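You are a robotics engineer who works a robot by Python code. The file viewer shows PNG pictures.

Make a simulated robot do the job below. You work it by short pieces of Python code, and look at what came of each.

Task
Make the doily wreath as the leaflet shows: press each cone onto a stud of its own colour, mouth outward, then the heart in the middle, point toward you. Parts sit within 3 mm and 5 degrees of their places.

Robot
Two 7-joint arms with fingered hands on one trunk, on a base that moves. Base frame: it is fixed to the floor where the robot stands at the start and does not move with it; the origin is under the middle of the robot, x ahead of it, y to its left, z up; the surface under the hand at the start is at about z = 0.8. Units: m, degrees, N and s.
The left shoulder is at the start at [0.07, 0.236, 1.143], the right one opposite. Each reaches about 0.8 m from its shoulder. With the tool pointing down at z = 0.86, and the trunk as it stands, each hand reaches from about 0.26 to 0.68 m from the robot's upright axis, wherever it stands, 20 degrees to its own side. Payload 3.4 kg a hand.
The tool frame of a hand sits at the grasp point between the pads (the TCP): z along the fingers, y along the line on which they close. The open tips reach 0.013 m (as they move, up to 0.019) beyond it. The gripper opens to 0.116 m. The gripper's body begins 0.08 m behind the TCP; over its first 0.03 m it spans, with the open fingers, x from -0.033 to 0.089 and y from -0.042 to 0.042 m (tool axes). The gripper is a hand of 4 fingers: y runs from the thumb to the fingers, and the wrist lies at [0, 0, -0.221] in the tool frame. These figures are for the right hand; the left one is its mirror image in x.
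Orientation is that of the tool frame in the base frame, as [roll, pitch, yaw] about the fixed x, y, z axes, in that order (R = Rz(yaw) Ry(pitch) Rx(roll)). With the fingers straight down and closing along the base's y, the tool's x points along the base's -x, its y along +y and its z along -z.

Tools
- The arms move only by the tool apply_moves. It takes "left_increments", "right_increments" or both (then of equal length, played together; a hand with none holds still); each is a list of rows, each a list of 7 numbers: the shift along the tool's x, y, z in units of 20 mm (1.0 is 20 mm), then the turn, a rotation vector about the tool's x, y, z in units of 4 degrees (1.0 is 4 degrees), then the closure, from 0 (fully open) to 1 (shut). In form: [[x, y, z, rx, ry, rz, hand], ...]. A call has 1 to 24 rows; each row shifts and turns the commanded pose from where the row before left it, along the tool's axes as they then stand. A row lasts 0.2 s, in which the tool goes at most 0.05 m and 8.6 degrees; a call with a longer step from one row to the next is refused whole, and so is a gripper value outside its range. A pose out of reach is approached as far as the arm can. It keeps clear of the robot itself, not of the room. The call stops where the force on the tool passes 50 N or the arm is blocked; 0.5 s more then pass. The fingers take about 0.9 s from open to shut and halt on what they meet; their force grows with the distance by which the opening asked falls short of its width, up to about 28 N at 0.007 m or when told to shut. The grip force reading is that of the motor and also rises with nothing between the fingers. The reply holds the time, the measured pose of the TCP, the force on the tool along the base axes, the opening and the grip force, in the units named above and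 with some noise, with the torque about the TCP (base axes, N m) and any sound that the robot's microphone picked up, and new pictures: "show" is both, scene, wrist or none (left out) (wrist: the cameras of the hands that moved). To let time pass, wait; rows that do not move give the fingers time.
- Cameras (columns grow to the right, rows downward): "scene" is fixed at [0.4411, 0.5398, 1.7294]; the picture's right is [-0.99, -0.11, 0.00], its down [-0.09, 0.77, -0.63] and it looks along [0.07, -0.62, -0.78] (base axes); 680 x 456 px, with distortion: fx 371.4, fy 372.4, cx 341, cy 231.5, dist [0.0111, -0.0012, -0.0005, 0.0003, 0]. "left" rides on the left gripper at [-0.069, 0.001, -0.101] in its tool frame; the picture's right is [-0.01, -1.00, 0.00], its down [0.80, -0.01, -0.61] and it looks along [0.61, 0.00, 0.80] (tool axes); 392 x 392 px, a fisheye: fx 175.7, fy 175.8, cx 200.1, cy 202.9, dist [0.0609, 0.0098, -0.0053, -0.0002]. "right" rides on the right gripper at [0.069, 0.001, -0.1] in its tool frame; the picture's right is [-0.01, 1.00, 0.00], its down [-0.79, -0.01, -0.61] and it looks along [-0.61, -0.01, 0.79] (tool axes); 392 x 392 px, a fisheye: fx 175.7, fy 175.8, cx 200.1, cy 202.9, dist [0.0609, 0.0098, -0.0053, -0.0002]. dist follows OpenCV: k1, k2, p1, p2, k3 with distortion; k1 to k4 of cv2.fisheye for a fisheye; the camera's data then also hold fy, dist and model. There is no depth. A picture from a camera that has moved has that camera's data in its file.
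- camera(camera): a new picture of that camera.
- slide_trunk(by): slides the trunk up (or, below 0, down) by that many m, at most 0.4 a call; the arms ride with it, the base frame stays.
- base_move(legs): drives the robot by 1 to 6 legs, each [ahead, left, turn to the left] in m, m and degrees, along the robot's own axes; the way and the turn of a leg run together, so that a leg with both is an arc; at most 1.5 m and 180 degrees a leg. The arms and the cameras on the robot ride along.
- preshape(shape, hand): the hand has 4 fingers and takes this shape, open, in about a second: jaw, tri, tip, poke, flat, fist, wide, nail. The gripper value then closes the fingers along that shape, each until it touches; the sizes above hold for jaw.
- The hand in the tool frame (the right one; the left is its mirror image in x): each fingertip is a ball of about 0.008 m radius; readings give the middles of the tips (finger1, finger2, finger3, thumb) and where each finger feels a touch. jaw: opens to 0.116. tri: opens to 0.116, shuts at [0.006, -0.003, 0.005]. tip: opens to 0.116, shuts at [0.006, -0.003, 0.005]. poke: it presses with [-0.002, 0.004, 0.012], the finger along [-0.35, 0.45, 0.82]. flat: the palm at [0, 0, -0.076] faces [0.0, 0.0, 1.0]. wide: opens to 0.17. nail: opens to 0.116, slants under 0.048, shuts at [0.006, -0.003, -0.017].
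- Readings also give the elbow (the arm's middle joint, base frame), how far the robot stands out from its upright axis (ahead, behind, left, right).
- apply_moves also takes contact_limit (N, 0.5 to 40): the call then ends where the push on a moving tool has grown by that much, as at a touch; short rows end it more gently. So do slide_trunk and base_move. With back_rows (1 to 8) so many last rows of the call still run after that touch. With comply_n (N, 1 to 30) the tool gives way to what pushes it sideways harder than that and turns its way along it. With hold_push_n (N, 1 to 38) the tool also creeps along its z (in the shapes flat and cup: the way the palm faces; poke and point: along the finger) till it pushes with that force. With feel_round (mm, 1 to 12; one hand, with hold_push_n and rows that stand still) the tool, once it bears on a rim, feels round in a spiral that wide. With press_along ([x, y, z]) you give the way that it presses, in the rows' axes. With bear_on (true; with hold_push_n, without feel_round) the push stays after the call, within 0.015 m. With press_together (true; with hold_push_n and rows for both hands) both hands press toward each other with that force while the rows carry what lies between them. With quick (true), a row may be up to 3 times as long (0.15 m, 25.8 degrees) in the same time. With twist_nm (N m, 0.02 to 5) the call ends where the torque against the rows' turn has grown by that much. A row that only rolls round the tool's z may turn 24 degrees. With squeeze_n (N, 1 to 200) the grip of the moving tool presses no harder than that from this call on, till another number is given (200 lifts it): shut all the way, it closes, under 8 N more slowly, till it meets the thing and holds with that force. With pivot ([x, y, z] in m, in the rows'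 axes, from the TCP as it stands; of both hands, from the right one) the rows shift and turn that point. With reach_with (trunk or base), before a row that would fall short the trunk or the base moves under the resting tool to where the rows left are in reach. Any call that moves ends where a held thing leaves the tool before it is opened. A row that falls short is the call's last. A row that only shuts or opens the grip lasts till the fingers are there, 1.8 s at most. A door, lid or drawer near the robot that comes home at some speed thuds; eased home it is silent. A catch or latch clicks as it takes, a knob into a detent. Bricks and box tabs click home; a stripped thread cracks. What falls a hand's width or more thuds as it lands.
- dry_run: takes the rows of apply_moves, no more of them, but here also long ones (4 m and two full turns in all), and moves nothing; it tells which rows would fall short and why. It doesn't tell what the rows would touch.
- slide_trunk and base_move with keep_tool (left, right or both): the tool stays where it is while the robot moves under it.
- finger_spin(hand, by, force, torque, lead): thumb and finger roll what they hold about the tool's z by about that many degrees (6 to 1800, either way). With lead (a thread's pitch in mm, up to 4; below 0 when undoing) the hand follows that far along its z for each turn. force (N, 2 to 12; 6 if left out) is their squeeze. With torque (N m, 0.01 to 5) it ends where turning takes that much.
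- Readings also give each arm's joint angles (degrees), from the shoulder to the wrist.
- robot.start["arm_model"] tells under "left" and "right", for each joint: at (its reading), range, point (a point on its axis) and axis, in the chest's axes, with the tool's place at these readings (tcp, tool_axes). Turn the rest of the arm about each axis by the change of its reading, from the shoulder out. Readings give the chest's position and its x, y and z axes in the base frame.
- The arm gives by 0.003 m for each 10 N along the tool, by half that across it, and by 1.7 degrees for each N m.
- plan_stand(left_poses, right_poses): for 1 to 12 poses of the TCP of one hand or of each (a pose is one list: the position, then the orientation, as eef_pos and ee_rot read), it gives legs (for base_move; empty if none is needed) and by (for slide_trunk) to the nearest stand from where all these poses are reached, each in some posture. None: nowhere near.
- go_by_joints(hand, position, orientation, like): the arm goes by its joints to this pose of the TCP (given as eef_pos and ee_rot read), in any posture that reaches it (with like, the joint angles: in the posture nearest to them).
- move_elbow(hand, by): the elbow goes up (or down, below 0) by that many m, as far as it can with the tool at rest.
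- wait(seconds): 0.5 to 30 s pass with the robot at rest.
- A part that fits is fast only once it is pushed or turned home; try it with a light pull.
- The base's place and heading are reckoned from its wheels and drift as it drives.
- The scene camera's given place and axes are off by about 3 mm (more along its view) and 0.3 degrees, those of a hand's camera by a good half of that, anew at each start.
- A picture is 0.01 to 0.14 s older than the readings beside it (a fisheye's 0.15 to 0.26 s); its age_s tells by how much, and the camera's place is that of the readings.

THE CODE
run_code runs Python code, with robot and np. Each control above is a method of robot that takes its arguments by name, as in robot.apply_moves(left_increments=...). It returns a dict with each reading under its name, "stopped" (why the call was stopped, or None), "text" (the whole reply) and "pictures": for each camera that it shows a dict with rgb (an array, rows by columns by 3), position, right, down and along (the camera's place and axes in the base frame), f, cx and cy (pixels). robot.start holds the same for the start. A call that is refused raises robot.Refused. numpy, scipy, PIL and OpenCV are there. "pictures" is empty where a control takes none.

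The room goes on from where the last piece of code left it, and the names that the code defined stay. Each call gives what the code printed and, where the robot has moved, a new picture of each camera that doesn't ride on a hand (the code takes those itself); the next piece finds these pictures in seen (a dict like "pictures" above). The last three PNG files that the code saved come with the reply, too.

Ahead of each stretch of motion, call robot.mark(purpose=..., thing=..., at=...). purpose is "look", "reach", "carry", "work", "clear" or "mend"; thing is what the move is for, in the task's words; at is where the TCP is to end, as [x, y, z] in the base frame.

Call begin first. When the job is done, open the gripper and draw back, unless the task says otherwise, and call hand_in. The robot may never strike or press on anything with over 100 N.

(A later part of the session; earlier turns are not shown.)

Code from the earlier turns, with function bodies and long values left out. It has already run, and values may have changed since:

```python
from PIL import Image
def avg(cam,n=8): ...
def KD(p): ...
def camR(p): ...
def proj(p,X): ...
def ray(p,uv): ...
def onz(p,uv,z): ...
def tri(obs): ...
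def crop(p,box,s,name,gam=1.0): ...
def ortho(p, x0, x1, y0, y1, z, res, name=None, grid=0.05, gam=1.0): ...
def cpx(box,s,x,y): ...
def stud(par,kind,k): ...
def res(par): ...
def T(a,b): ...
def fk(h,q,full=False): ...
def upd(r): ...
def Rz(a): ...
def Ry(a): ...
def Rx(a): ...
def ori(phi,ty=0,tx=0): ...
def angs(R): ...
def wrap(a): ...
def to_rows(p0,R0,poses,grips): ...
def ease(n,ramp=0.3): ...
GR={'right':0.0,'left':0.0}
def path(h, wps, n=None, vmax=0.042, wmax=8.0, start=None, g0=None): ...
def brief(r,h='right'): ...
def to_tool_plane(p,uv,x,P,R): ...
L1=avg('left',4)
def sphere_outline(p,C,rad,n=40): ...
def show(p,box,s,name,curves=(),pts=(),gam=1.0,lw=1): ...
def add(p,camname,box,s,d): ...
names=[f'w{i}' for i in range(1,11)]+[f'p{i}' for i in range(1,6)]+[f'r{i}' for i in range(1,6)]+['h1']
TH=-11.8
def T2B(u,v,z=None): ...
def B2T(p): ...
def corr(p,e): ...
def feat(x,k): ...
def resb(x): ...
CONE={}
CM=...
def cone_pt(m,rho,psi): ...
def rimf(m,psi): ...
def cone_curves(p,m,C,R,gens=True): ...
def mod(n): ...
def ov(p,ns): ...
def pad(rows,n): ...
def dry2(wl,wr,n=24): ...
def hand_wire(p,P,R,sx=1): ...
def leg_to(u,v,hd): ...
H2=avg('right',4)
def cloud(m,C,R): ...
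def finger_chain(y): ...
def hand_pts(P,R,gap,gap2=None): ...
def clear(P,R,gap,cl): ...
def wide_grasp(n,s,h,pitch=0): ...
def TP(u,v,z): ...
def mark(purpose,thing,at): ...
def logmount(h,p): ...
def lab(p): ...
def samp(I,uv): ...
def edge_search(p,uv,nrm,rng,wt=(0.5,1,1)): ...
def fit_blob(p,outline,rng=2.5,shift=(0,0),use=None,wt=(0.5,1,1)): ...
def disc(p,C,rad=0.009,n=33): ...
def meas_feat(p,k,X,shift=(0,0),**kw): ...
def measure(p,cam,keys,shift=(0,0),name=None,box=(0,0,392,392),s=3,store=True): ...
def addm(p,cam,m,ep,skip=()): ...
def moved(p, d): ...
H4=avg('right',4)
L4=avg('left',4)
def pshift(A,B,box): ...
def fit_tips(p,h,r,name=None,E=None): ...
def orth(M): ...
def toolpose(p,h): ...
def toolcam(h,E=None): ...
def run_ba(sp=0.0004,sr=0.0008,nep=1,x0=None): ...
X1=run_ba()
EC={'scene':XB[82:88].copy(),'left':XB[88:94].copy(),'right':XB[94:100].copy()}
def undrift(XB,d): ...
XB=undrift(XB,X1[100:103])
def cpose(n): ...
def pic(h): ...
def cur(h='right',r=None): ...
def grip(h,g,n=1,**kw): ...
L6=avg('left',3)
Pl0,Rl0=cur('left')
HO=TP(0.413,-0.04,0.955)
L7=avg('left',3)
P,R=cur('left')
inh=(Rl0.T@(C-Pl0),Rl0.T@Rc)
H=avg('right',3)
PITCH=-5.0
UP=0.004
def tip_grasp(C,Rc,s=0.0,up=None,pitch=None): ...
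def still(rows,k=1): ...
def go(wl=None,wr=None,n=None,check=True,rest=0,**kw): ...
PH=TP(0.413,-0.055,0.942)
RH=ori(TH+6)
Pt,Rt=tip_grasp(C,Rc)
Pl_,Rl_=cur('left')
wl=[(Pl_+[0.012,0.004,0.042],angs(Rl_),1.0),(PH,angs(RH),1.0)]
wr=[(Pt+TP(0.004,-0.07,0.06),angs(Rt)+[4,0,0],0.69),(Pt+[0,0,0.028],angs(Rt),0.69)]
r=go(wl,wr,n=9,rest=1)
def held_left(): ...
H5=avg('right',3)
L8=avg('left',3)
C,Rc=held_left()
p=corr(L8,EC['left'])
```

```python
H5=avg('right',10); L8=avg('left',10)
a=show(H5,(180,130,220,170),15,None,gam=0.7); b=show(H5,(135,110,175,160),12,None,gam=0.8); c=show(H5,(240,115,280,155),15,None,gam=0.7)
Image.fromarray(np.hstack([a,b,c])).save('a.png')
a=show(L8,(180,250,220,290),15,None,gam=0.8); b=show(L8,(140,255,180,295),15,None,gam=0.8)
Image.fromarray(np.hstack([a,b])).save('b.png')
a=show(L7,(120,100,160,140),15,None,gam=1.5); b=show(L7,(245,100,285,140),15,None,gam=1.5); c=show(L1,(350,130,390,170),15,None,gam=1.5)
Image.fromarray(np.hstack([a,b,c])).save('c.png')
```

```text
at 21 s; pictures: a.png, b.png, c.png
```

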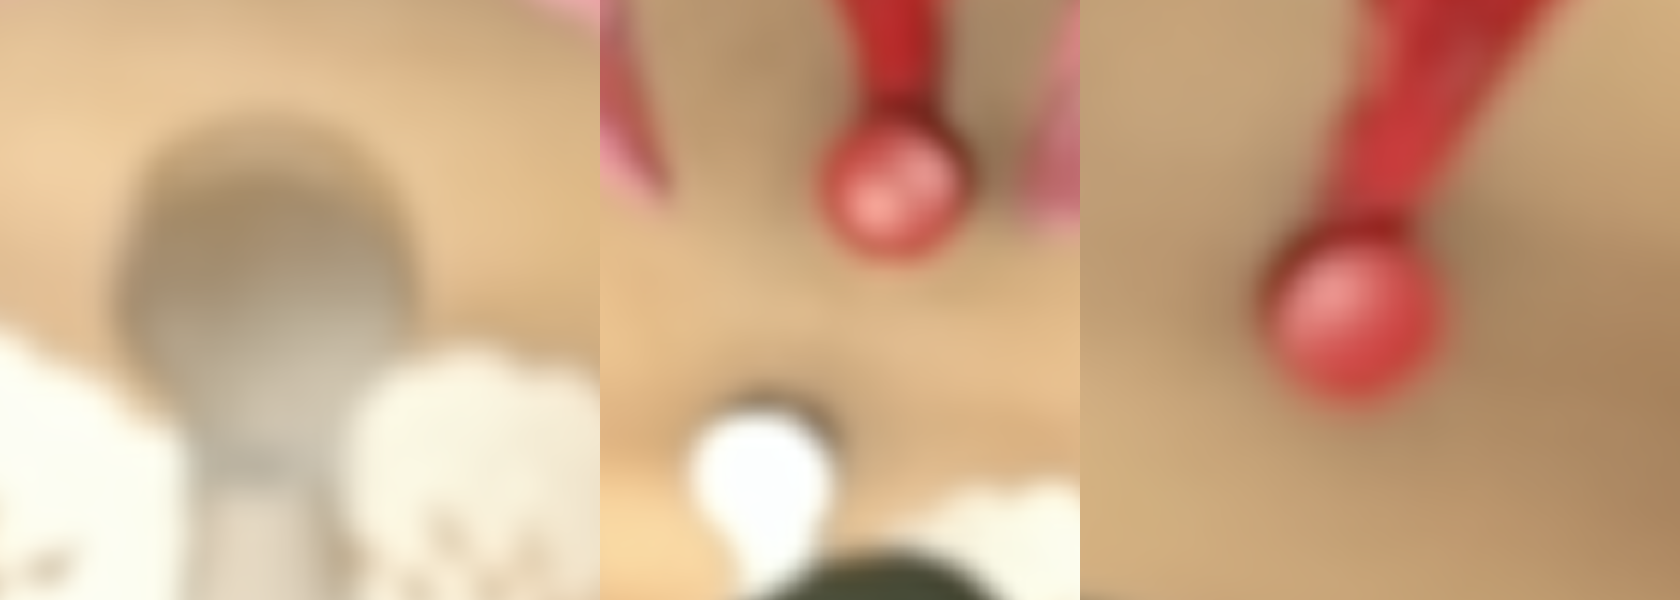

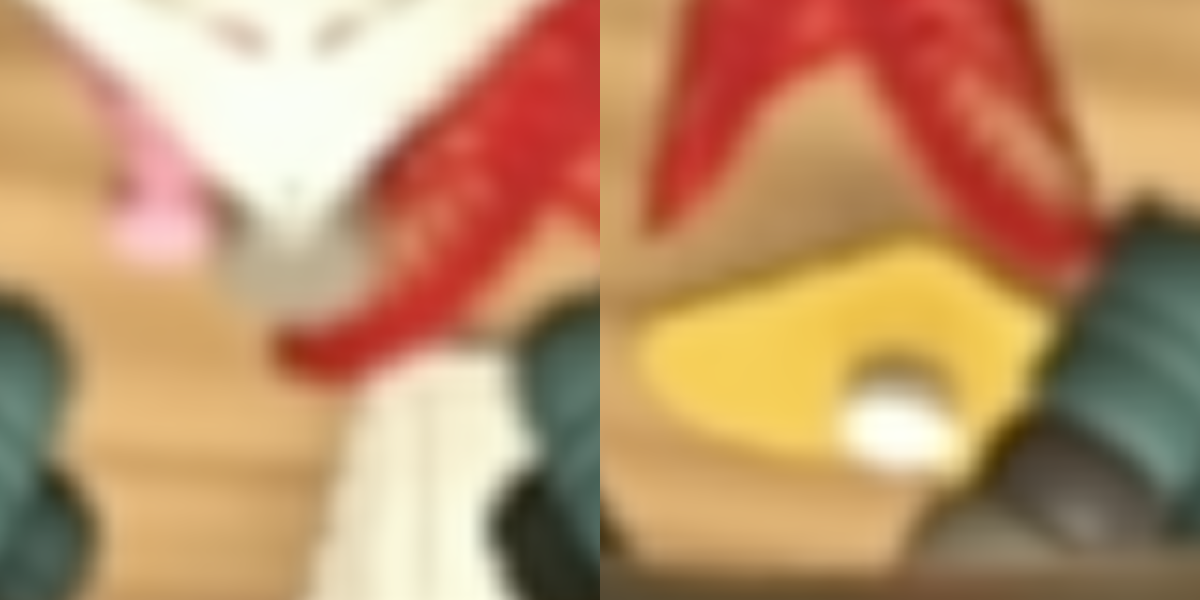

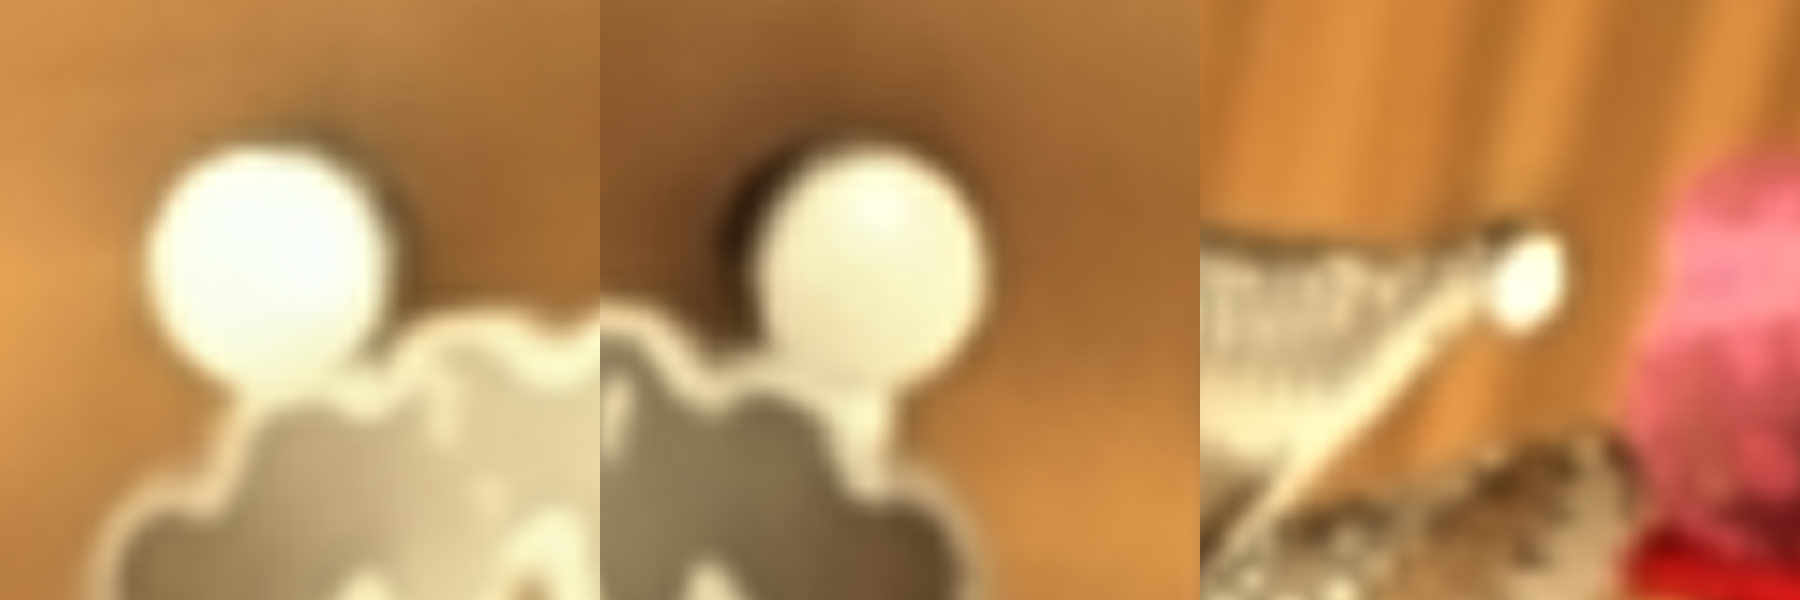

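```python
pR=corr(H5,EC['right']); pL=corr(L8,EC['left']); C,Rc=held_left()
X,e=tri([(pR,cpx((180,130),15,267,308)),(pL,cpx((180,250),15,295,267))]); print('top centre rel. model',(Rc.T@(X-C)).round(4),e)
def ring(p,C,Rc,dz,rad,n=41):
    t=np.linspace(0,2*np.pi,n); return proj(p,C+np.c_[rad*np.cos(t),rad*np.sin(t),np.full(n,dz)]@Rc.T)
ims=[]
for p,box in((pR,(180,130,220,170)),(pL,(180,250,220,290))):
    ims.append(show(p,box,15,None,[ring(p,X,Rc,0,0.008),(ring(p,X,Rc,-0.006,0.008),(255,0,255))],gam=0.7))
Image.fromarray(np.hstack(ims)).save('a.png')
ims=[]
p=corr(L7,EC['left'])
for n,box in(('w1',(120,100,160,140)),('w3',(245,100,285,140))):
    C_,R_=cpose(n); X_=C_+[0,0,0.0015]
    ims.append(show(p,box,15,None,[ring(p,X_,R_,0,0.008),(ring(p,X_,R_,-0.006,0.008),(255,0,255))],gam=1))
Image.fromarray(np.hstack(ims)).save('b.png')
# table edge height from several views
def edge_pts(p,A,B,n=25):
    X=np.linspace(A,B,n); uv=proj(p,X); tg=np.gradient(uv,axis=0); nr=np.c_[tg[:,1],-tg[:,0]]; nr/=np.linalg.norm(nr,axis=1)[:,None]
    d,g=edge_search(p,uv,nr,4); return (uv+d[:,None]*nr)[g>0]
obs=[]
for p,v0,v1 in((corr(L4,EC['left']),-0.2,0.0),(corr(L7,EC['left']),-0.2,0.0),(corr(H2,EC['right']),-0.45,-0.2),(corr(H4,EC['right']),-0.33,-0.25),(corr(H5,EC['right']),-0.16,-0.14)):
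    uv=edge_pts(p,TP(0.300,v0,0.797),TP(0.300,v1,0.797)); 
    print([round(float(np.median([B2T(q)[0] for q in onz(p,uv,z)])),4) for z in(0.79,0.795,0.80)],B2T(p['position']).round(3))
```

```text
top centre rel. model [0.0014 0.0004 0.0008] [array([ 0.96, -0.01]), array([0.52, 0.  ])]
numpy/_core/fromnumeric.py:3860: RuntimeWarning: Mean of empty slice.
  return _methods._mean(a, axis=axis, dtype=dtype,
numpy/_core/_methods.py:144: RuntimeWarning: invalid value encountered in scalar divide
  ret = ret.dtype.type(ret / rcount)
[nan, nan, nan] [ 0.299 -0.092  0.999]
[0.2971, 0.2971, 0.297] [ 0.295 -0.092  0.982]
[0.2969, 0.2986, 0.3002] [ 0.361 -0.317  0.986]
[0.2821, 0.2885, 0.295] [ 0.631 -0.239  1.06 ]
[0.2791, 0.2866, 0.2941] [ 0.639 -0.031  1.03 ]
at 21 s; pictures: a.png, b.png
```

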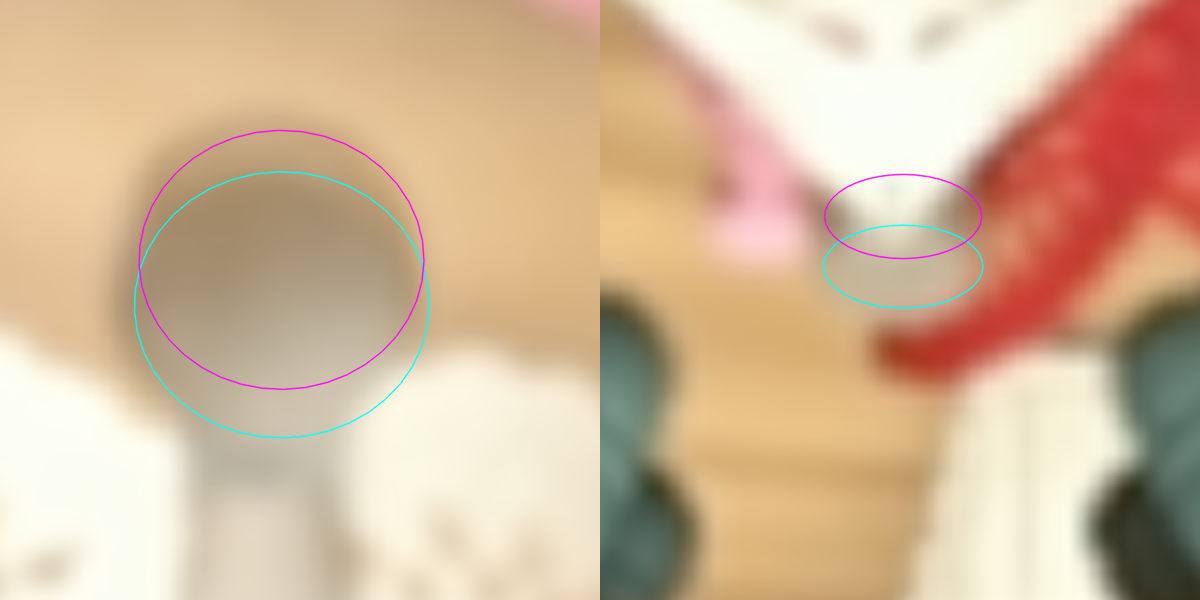

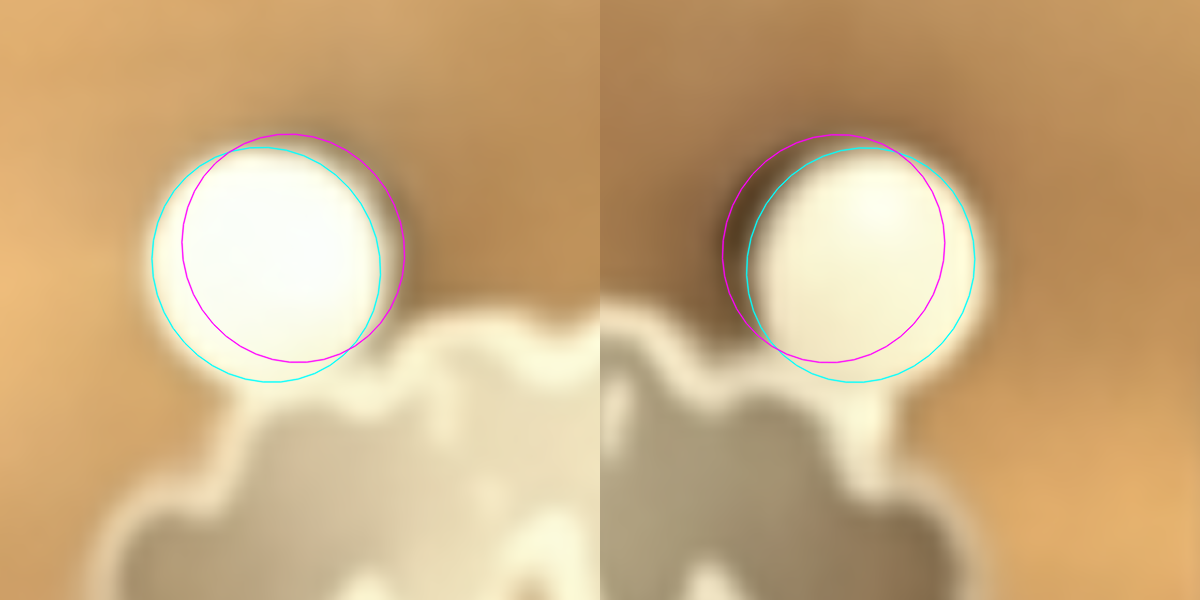

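```python
PITCH=-3.0; UP=0.0055
C,Rc=held_left(); C=C+Rc@np.array([0.001,0.0008,-0.001])
Pt,Rt=tip_grasp(C,Rc)
mark('reach','white cone',Pt)
r=go(None,[(Pt,angs(Rt),0.69)],n=5,rest=1); brief(r)
H6=avg('right',6); L9=avg('left',6); P,R=cur('right'); print((P-Pt).round(4))
pR=corr(H6,EC['right']); pL=corr(L9,EC['left']); tips=np.array(r['right_fingertips'])
X=C+[0,0,0.0025]
show(pR,(150,130,250,230),10,'a.png',[ring(pR,X,Rc,0,0.008),(ring(pR,X,Rc,-0.0065,0.008),(255,0,255))]+[(sphere_outline(pR,P+R@t,0.008),(255,255,0)) for t in tips],gam=0.7)
show(pL,(165,240,235,290),14,'b.png',[ring(pL,X,Rc,0,0.008),(ring(pL,X,Rc,-0.0065,0.008),(255,0,255))]+[(sphere_outline(pL,P+R@t,0.008),(255,255,0)) for t in tips],gam=0.7)
```

```text
t 23.0 stopped None pos [0.5375, -0.1539, 0.9072] ang [-5.1 -3.3 -0.1] F [-0.1, 0.2, -0.2] T [-0.02, -0.02, -0.02] gap 0.0354 gf 0.0
   tips [[0.0195, 0.025, 0.0049], [-0.0197, 0.0264, 0.0046], [-0.0196, -0.0259, 0.0053], [0.0196, -0.0257, 0.0043]] q [89.0, 11.8, -90.9, 68.9, 92.5, -89.5, 160.4] base [0.0144, -0.2092, 8.1]
   >> right joints allow a turn about the tool's z of: [10.0, -330.0]
[-0.0007  0.0003 -0.0014]
at 23 s; pictures: scene, a.png, b.png
```

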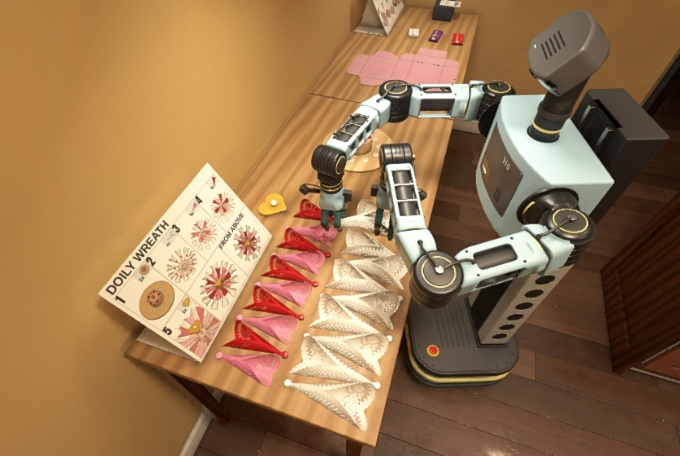

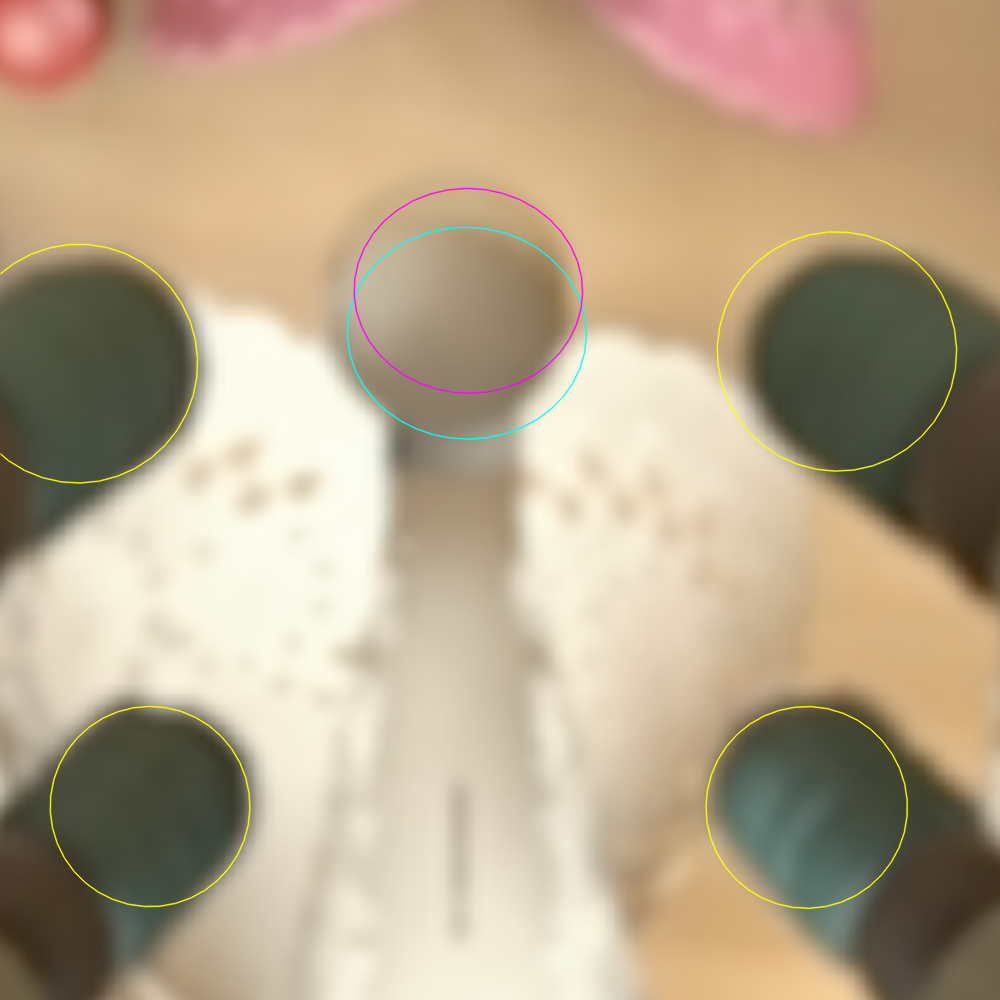

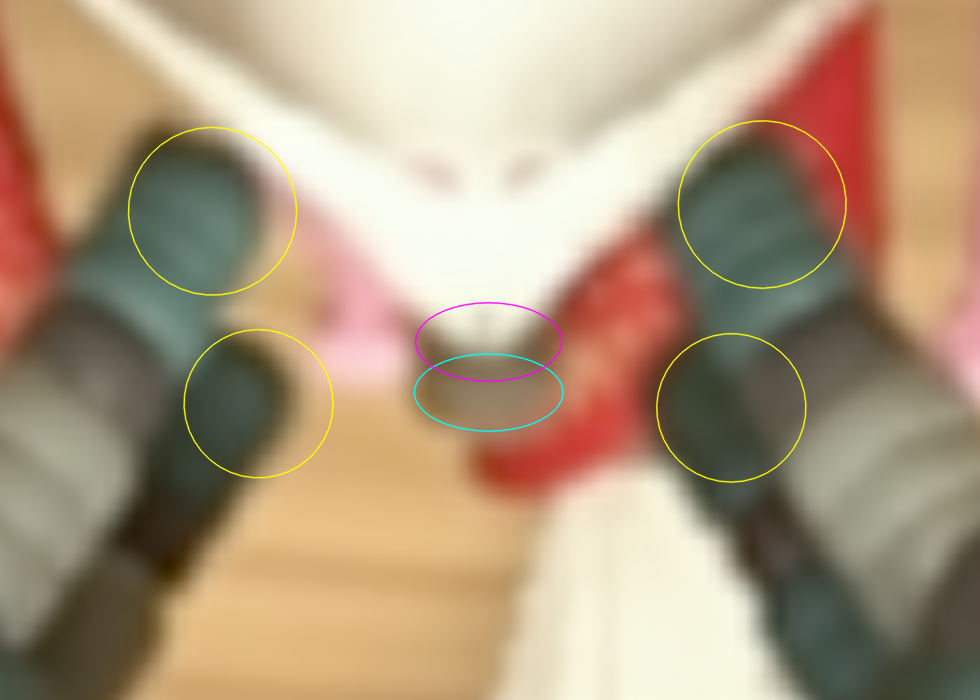

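```python
r=upd(robot.apply_moves(right_increments=[[0.05,-0.07,0,0,0,0,0.72],[0,0,0,0,0,0,1.0],[0,0,0,0,0,0,1.0]],squeeze_n=8)); GR['right']=1.0
brief(r); brief(r,'left'); print(r.get('right_touch'),r.get('left_touch'))
H7=avg('right',6); L10=avg('left',6); P,R=cur('right')
pR=corr(H7,EC['right']); pL=corr(L10,EC['left']); tips=np.array(r['right_fingertips'])
show(pR,(150,130,250,230),10,'a.png',[ring(pR,X,Rc,0,0.008)],gam=0.7)
show(pL,(165,240,235,290),14,'b.png',[ring(pL,X,Rc,0,0.008)],gam=0.7)
```

```text
t 24.7 stopped None pos [0.5382, -0.1518, 0.9066] ang [-5.1 -3.3 -0.1] F [0.7, 0.3, 0.1] T [-0.02, -0.04, 0.05] gap 0.0154 gf 6.1
   tips [[0.0188, 0.0136, 0.0044], [-0.0184, 0.0167, 0.0051], [-0.0191, -0.016, 0.0038], [0.0188, -0.0133, 0.0042]] q [89.0, 11.4, -90.8, 68.1, 92.5, -89.6, 160.1] base [0.0144, -0.2092, 8.1]
   >> right_mean force: [-0.09, 0.15, 0.17]
   >> right_touch: [[0.0193, 0.0084, 0.0055], [-0.0199, 0.0106, 0.0042], [-0.0204, -0.011, 0.004], [0.0192, -0.0083, 0.0067]]
   >> right joints allow a turn about the tool's z of: [10.0, -330.0]
t 24.7 stopped None pos [0.3906, -0.1396, 0.9441] ang [-5.8  0.1 -0.1] F [0.5, -0.2, 0.3] T [-0.01, -0.02, -0.09] gap 0.0845 gf 4.6
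   tips [[-0.0191, 0.0539, 0.0051], [0.0195, 0.044, 0.0042], [0.0188, -0.0438, 0.005], [-0.0188, -0.0525, 0.0047]] q [82.4, 21.6, -78.5, 109.4, -94.1, 100.4, 162.8] base [0.0144, -0.2092, 8.1]
   >> right_mean force: [-0.09, 0.15, 0.17]
   >> right_touch: [[0.0193, 0.0084, 0.0055], [-0.0199, 0.0106, 0.0042], [-0.0204, -0.011, 0.004], [0.0192, -0.0083, 0.0067]]
   >> right joints allow a turn about the tool's z of: [10.0, -330.0]
[[0.0193, 0.0084, 0.0055], [-0.0199, 0.0106, 0.0042], [-0.0204, -0.011, 0.004], [0.0192, -0.0083, 0.0067]] [[-0.0202, 0.0483, 0.001], [0.017, 0.0395, 0.0039], [0.0169, -0.0374, 0.0041], [-0.019, -0.0465, 0.0016]]
at 25 s; pictures: scene, a.png, b.png
```

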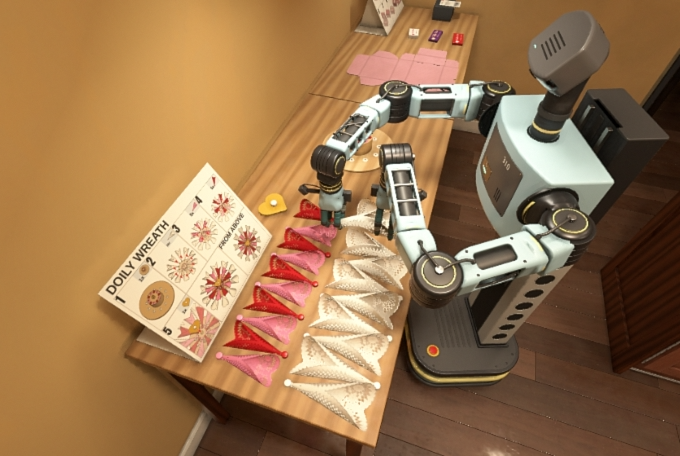

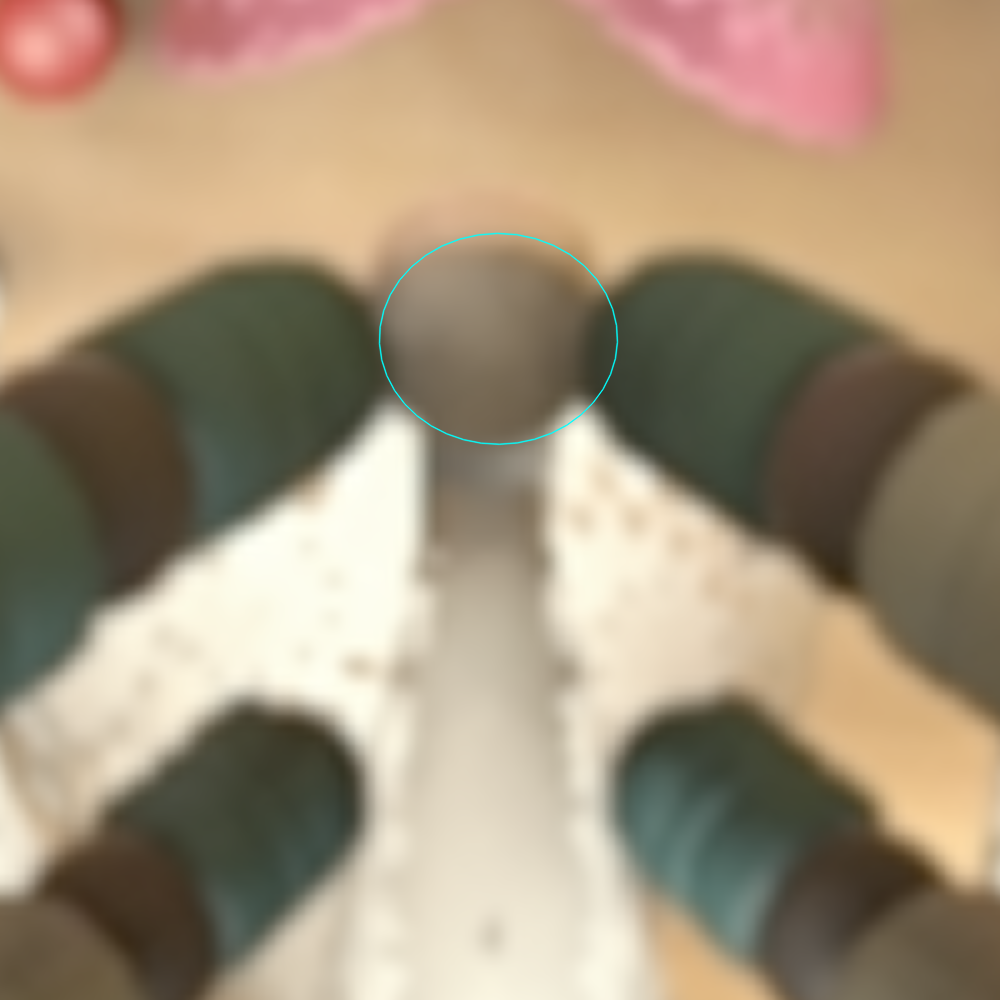

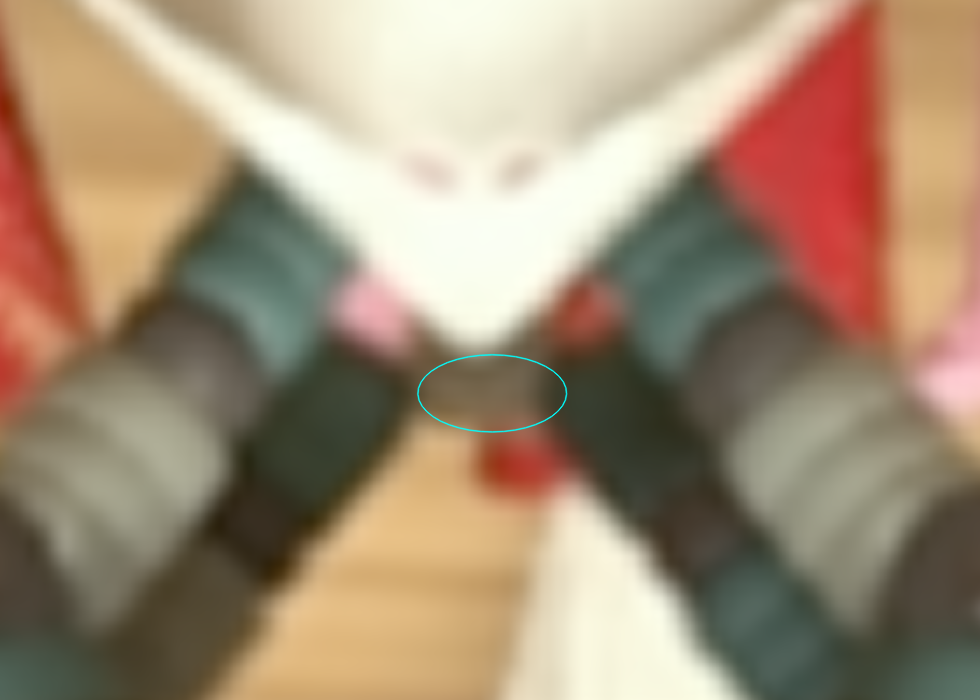

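```python
H7f=H7
Pl_,Rl_=cur('left')
mark('clear','white cone',Pl_+[0,0,0.05])
rows=[[0,0,0,0,0,0,0.1],[0,0,0,0,0,0,0.1]]+path('left',[(Pl_+[0,0,0.05],angs(Rl_),0.12)],n=3,g0=0.1)[0]
r=upd(robot.apply_moves(left_increments=rows)); GR['left']=0.12
brief(r); brief(r,'left')
H8=avg('right',6); P,R=cur('right'); pR=corr(H8,EC['right'])
inr=(R.T@(C-P),R.T@Rc); print(inr[0].round(4))
a=show(corr(H7f,EC['right']),(140,130,260,300),6,None,cone_curves(pR,CM['w'],C,Rc),gam=1.2)
b=show(pR,(140,130,260,300),6,None,cone_curves(pR,CM['w'],C,Rc),gam=1.2)
Image.fromarray(np.hstack([a,b])).save('a.png')
L11=avg('left',4); pL=corr(L11,EC['left']); show(pL,(100,90,300,290),5,'b.png',cone_curves(pL,CM['w'],C,Rc),gam=1.2)
```

```text
t 27.0 stopped None pos [0.5382, -0.1519, 0.9068] ang [-5.1 -3.3 -0.1] F [-0.2, -0.2, -0.2] T [0.01, -0.03, -0.01] gap 0.0147 gf 8.2
   tips [[0.0188, 0.0136, 0.0044], [-0.0189, 0.0178, 0.0034], [-0.0191, -0.016, 0.0038], [0.0182, -0.0131, 0.0037]] q [89.3, 11.4, -90.9, 68.2, 92.7, -89.7, 160.1] base [0.0144, -0.2092, 8.1]
   >> right_touch: [[0.019, 0.0084, 0.006], [-0.02, 0.0106, 0.0035], [-0.0208, -0.0108, 0.0039], [0.0198, -0.0073, 0.0054]]
   >> left joints allow a turn about the tool's z of: [330.0, -10.0]
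t 27.0 stopped None pos [0.3917, -0.1403, 0.9937] ang [-5.6 -0.4 -0.1] F [0.4, -0.4, -0.4] T [0.01, 0.0, 0.0] gap 0.1015 gf 0.0
   tips [[-0.0188, 0.0588, 0.0052], [0.0191, 0.0594, 0.0052], [0.0192, -0.0588, 0.0053], [-0.0174, -0.0591, 0.0049]] q [93.7, 21.4, -80.3, 107.3, -83.2, 99.5, 162.9] base [0.0144, -0.2092, 8.1]
   >> right_touch: [[0.019, 0.0084, 0.006], [-0.02, 0.0106, 0.0035], [-0.0208, -0.0108, 0.0039], [0.0198, -0.0073, 0.0054]]
   >> left joints allow a turn about the tool's z of: [330.0, -10.0]
[0.0194 0.0024 0.0094]
at 27 s; pictures: scene, a.png, b.png
```

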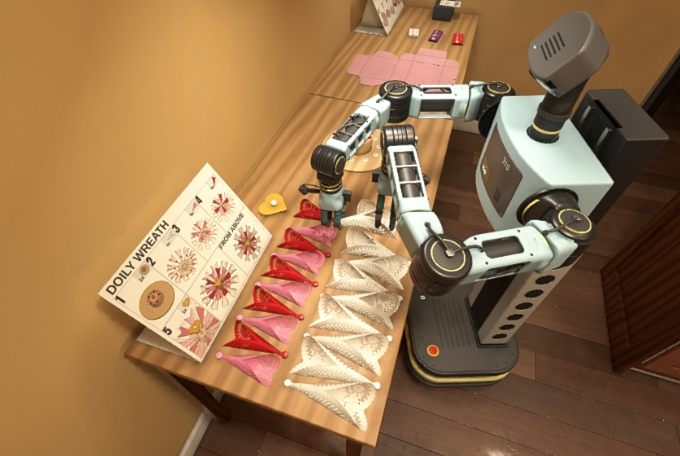

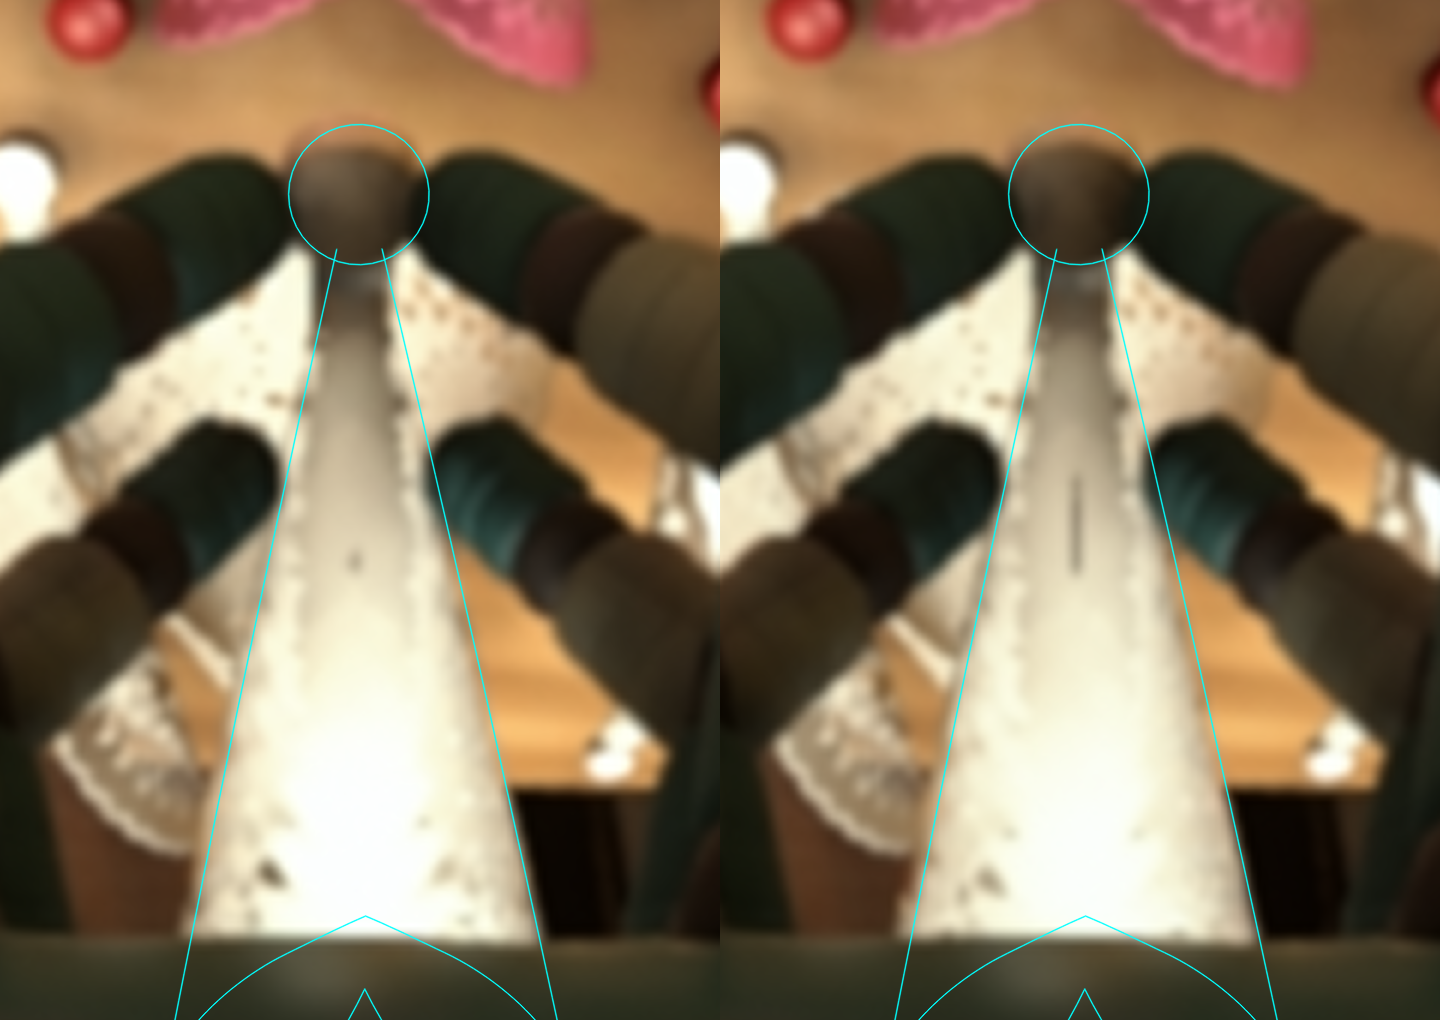

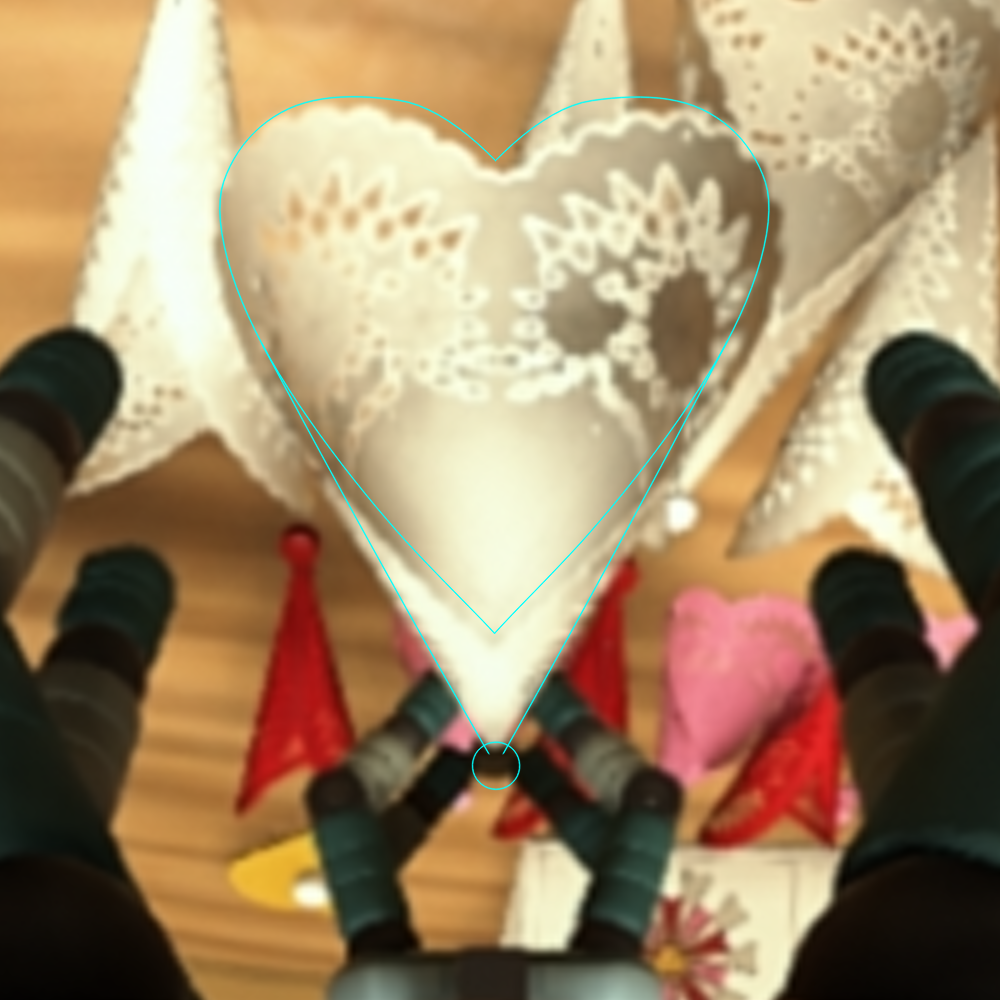

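```python
def tool_pt(h,uv,z):
    tc=toolcam(h); d=ray(tc,uv)[0]; o=tc['position']; return o+d*(z-o[2])/d[2]
ZFOOT=0.0135
def fit_button(p,guess=(0.0194,0.0012),name=None,zf=None):
    zf=ZFOOT if zf is None else zf
    tc=dict(toolcam('right')); tc['rgb']=p['rgb']; tc.pop('_lab',None)
    Rc=ori(180,PITCH).T
    F=np.array([guess[0],guess[1],zf]); o=ring(tc,F,Rc,0,0.008,61)
    x,e=fit_blob(tc,o,rng=2.5,use=lambda n:n[:,1]<-0.35,wt=(1,1,1))
    return x,e,tc,o
x,e,tc,o=fit_button(H8); print(x,e)
show(tc,(175,135,225,185),16,'a.png',[o,(o+x[:2],(255,0,255))],gam=0.6)
def place_pose(kind,k,foot,Rin,dz=0.0,wb=None):
    wb=XB[74:82] if wb is None else wb
    S=stud(wb,kind,k); ang=wb[2]+36*k+(18 if kind=='w' else 0)
    R=Rz(ang)@Rin.T; return S+[0,0,dz]-R@foot,R
foot=np.array([0.0194,0.0012,ZFOOT]); Rin=inr[1]
Ph,Rh=place_pose('w',0,foot,Rin,0.036); print(Ph,angs(Rh),B2T(Ph))
P,R=cur('right')
Pg,Rg=wide_grasp('w4',0.167,0.039)
mark('carry','white cone',Ph-[0,0,0.036])
wr=[(TP(0.545,-0.30,0.915),angs(R)+[6,0,0],1.0),(Ph+TP(-0.004,0.05,0.028),angs(Rh)-[1,0,0],1.0),(Ph,angs(Rh),1.0)]
wl=[(Pg+[0,0,0.125],angs(Rg),0.15),(Pg+[0,0,0.055],angs(Rg),0.15)]
r=go(wl,wr,n=17,rest=2); brief(r); brief(r,'left')
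H9=avg('right',6); pR=corr(H9,EC['right']); P,R=cur('right')
show(pR,(60,0,340,300),4,'b.png',[disc(pR,stud(XB[74:82],k,i)) for k in 'wu' for i in range(10)]+[ring(pR,P+R@foot,R@Rin,0,0.008)],gam=1)
```

```text
[0.48574154 6.17030328 2.20344785] 0.16423825502142245
[ 0.40594499 -0.63192895  0.85704188] [ 6.17203736 -2.9905941   0.02381869] [ 0.52659329 -0.5355605   0.85704188]
t 31.7 stopped None pos [0.404, -0.6334, 0.8562] ang [ 6.3 -3.   0.2] F [-0.1, -1.0, 0.6] T [0.03, 0.0, 0.04] gap 0.0143 gf 3.4
   tips [[0.0196, 0.0109, 0.0021], [-0.0189, 0.0178, 0.0034], [-0.0184, -0.0167, 0.004], [0.0183, -0.009, 0.0027]] q [81.0, 102.8, -92.8, 114.1, 87.9, -81.5, 103.3] base [0.0144, -0.2092, 8.1]
   >> right_mean force: [-0.01, -0.07, -0.41]
   >> right_touch: [-, [-0.0204, 0.0112, 0.0044], [-0.0197, -0.0109, 0.0048], -]
   >> left joints allow a turn about the tool's z of: [320.0, -20.0]
   >> right joints allow a turn about the tool's z of: [60.0, -270.0]
t 31.7 stopped None pos [0.3611, -0.0471, 0.9058] ang [-12.   -0.2   0.3] F [-0.2, -0.1, -0.5] T [-0.01, -0.02, 0.0] gap 0.099 gf 0.0
   tips [[-0.0194, 0.0577, 0.0048], [0.0181, 0.0566, 0.0054], [0.0196, -0.0565, 0.0049], [-0.0175, -0.0579, 0.0047]] q [83.3, 43.7, -85.1, 124.8, -93.9, 93.1, 150.7] base [0.0144, -0.2092, 8.1]
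   >> right_mean force: [-0.01, -0.07, -0.41]
   >> right_touch: [-, [-0.0204, 0.0112, 0.0044], [-0.0197, -0.0109, 0.0048], -]
   >> left joints allow a turn about the tool's z of: [320.0, -20.0]
   >> right joints allow a turn about the tool's z of: [60.0, -270.0]
at 32 s; pictures: scene, a.png, b.png
```

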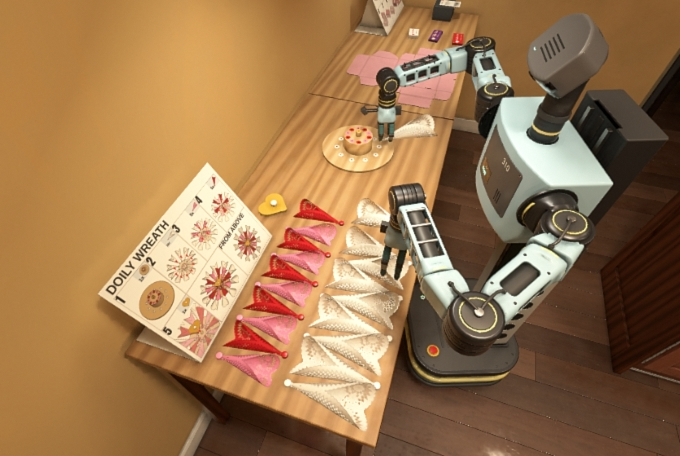

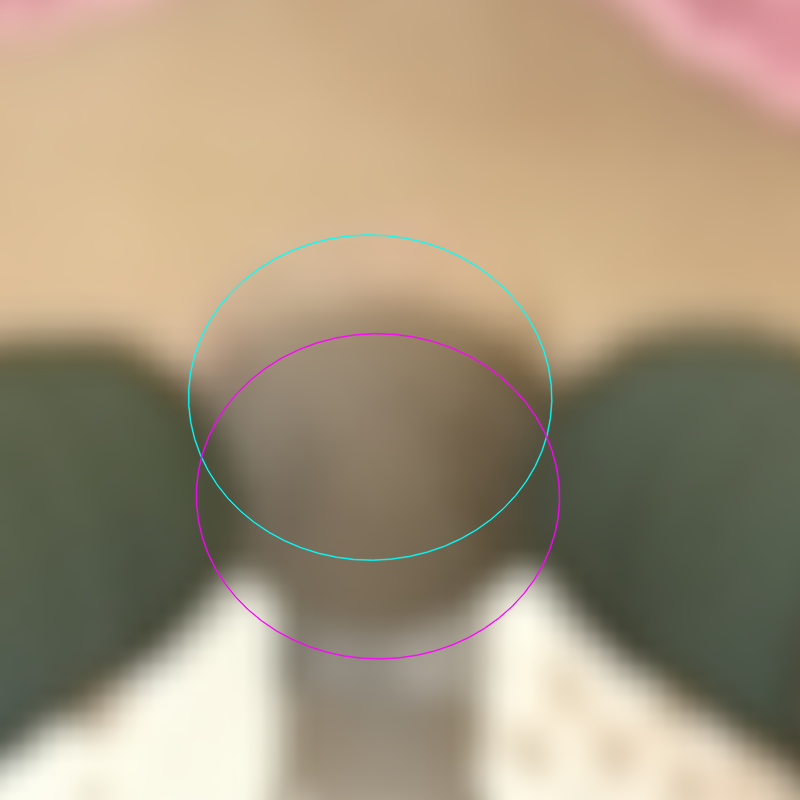

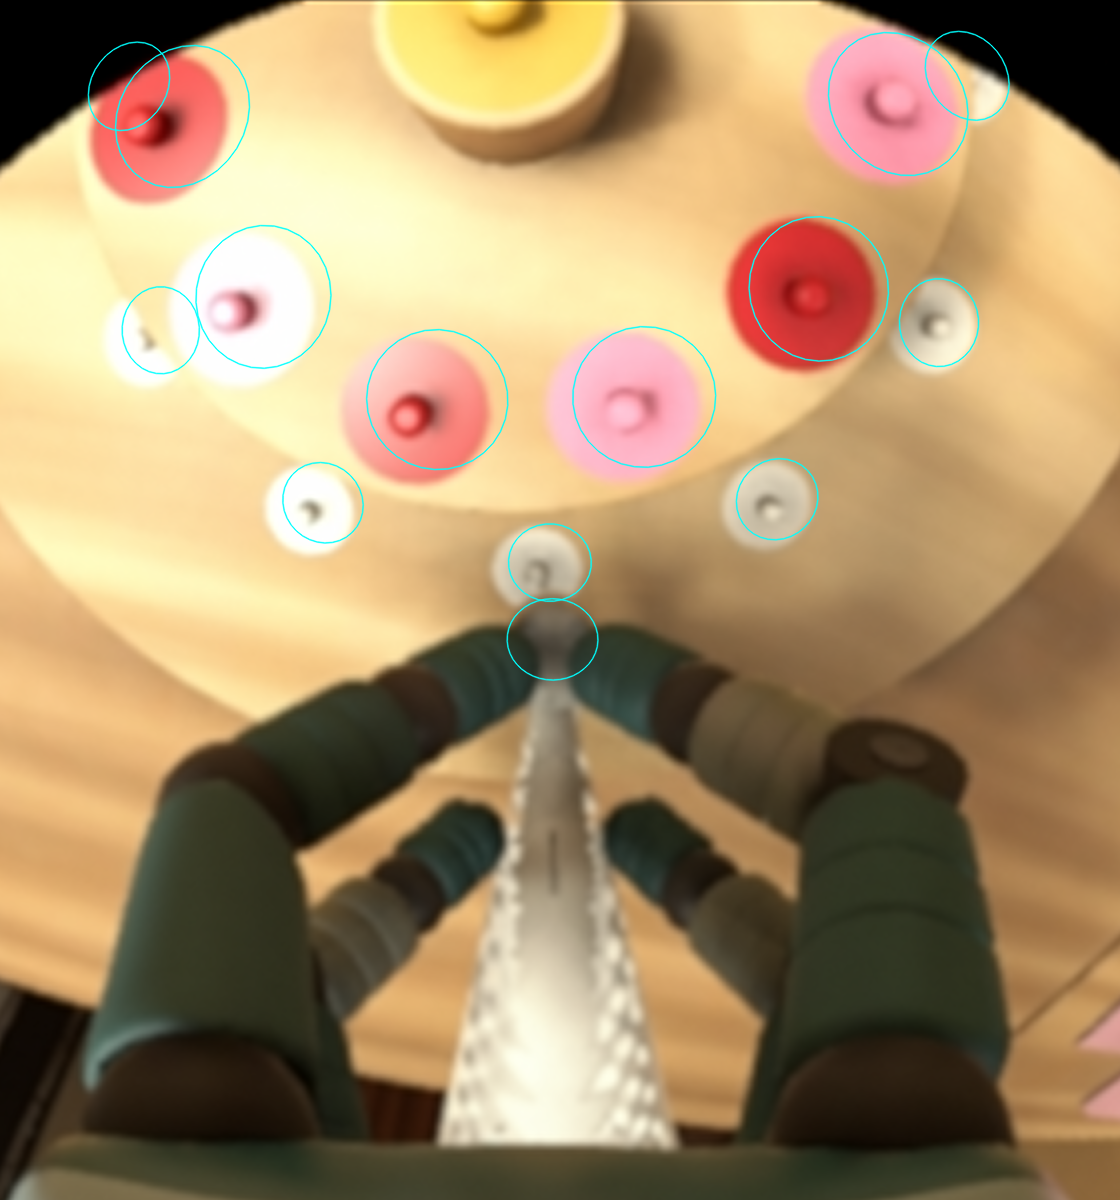

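```python
S5=avg('scene',8); H9=avg('right',8); pR=corr(H9,EC['right']); P,R=cur('right')
d=X1[100:103]
def scene_now(S):
    # scene camera expressed in the present odometry frame
    q=corr(S,EC['scene']); Rr_=Rz(d[2]); c=np.array([0,-0.2,0]); q['position']=Rr_.T@(q['position']-[d[0],d[1],0]-c)+c
    for k in('right','down','along'): q[k]=Rr_.T@q[k]
    return q
pS=scene_now(S5); C,Rc=P+R@inr[0],R@inr[1]
show(pS,(350,100,450,160),12,'a.png',cone_curves(pS,CM['w'],C,Rc))
a=show(corr(H8,EC['right']),(160,130,240,300),6,None,gam=0.8); b=show(pR,(160,130,240,300),6,None,gam=0.8)
c=show(pR,(175,125,225,185),17,None,gam=0.5)
Image.fromarray(np.hstack([a,b,c])).save('b.png')
```

```text
at 32 s; pictures: a.png, b.png
```

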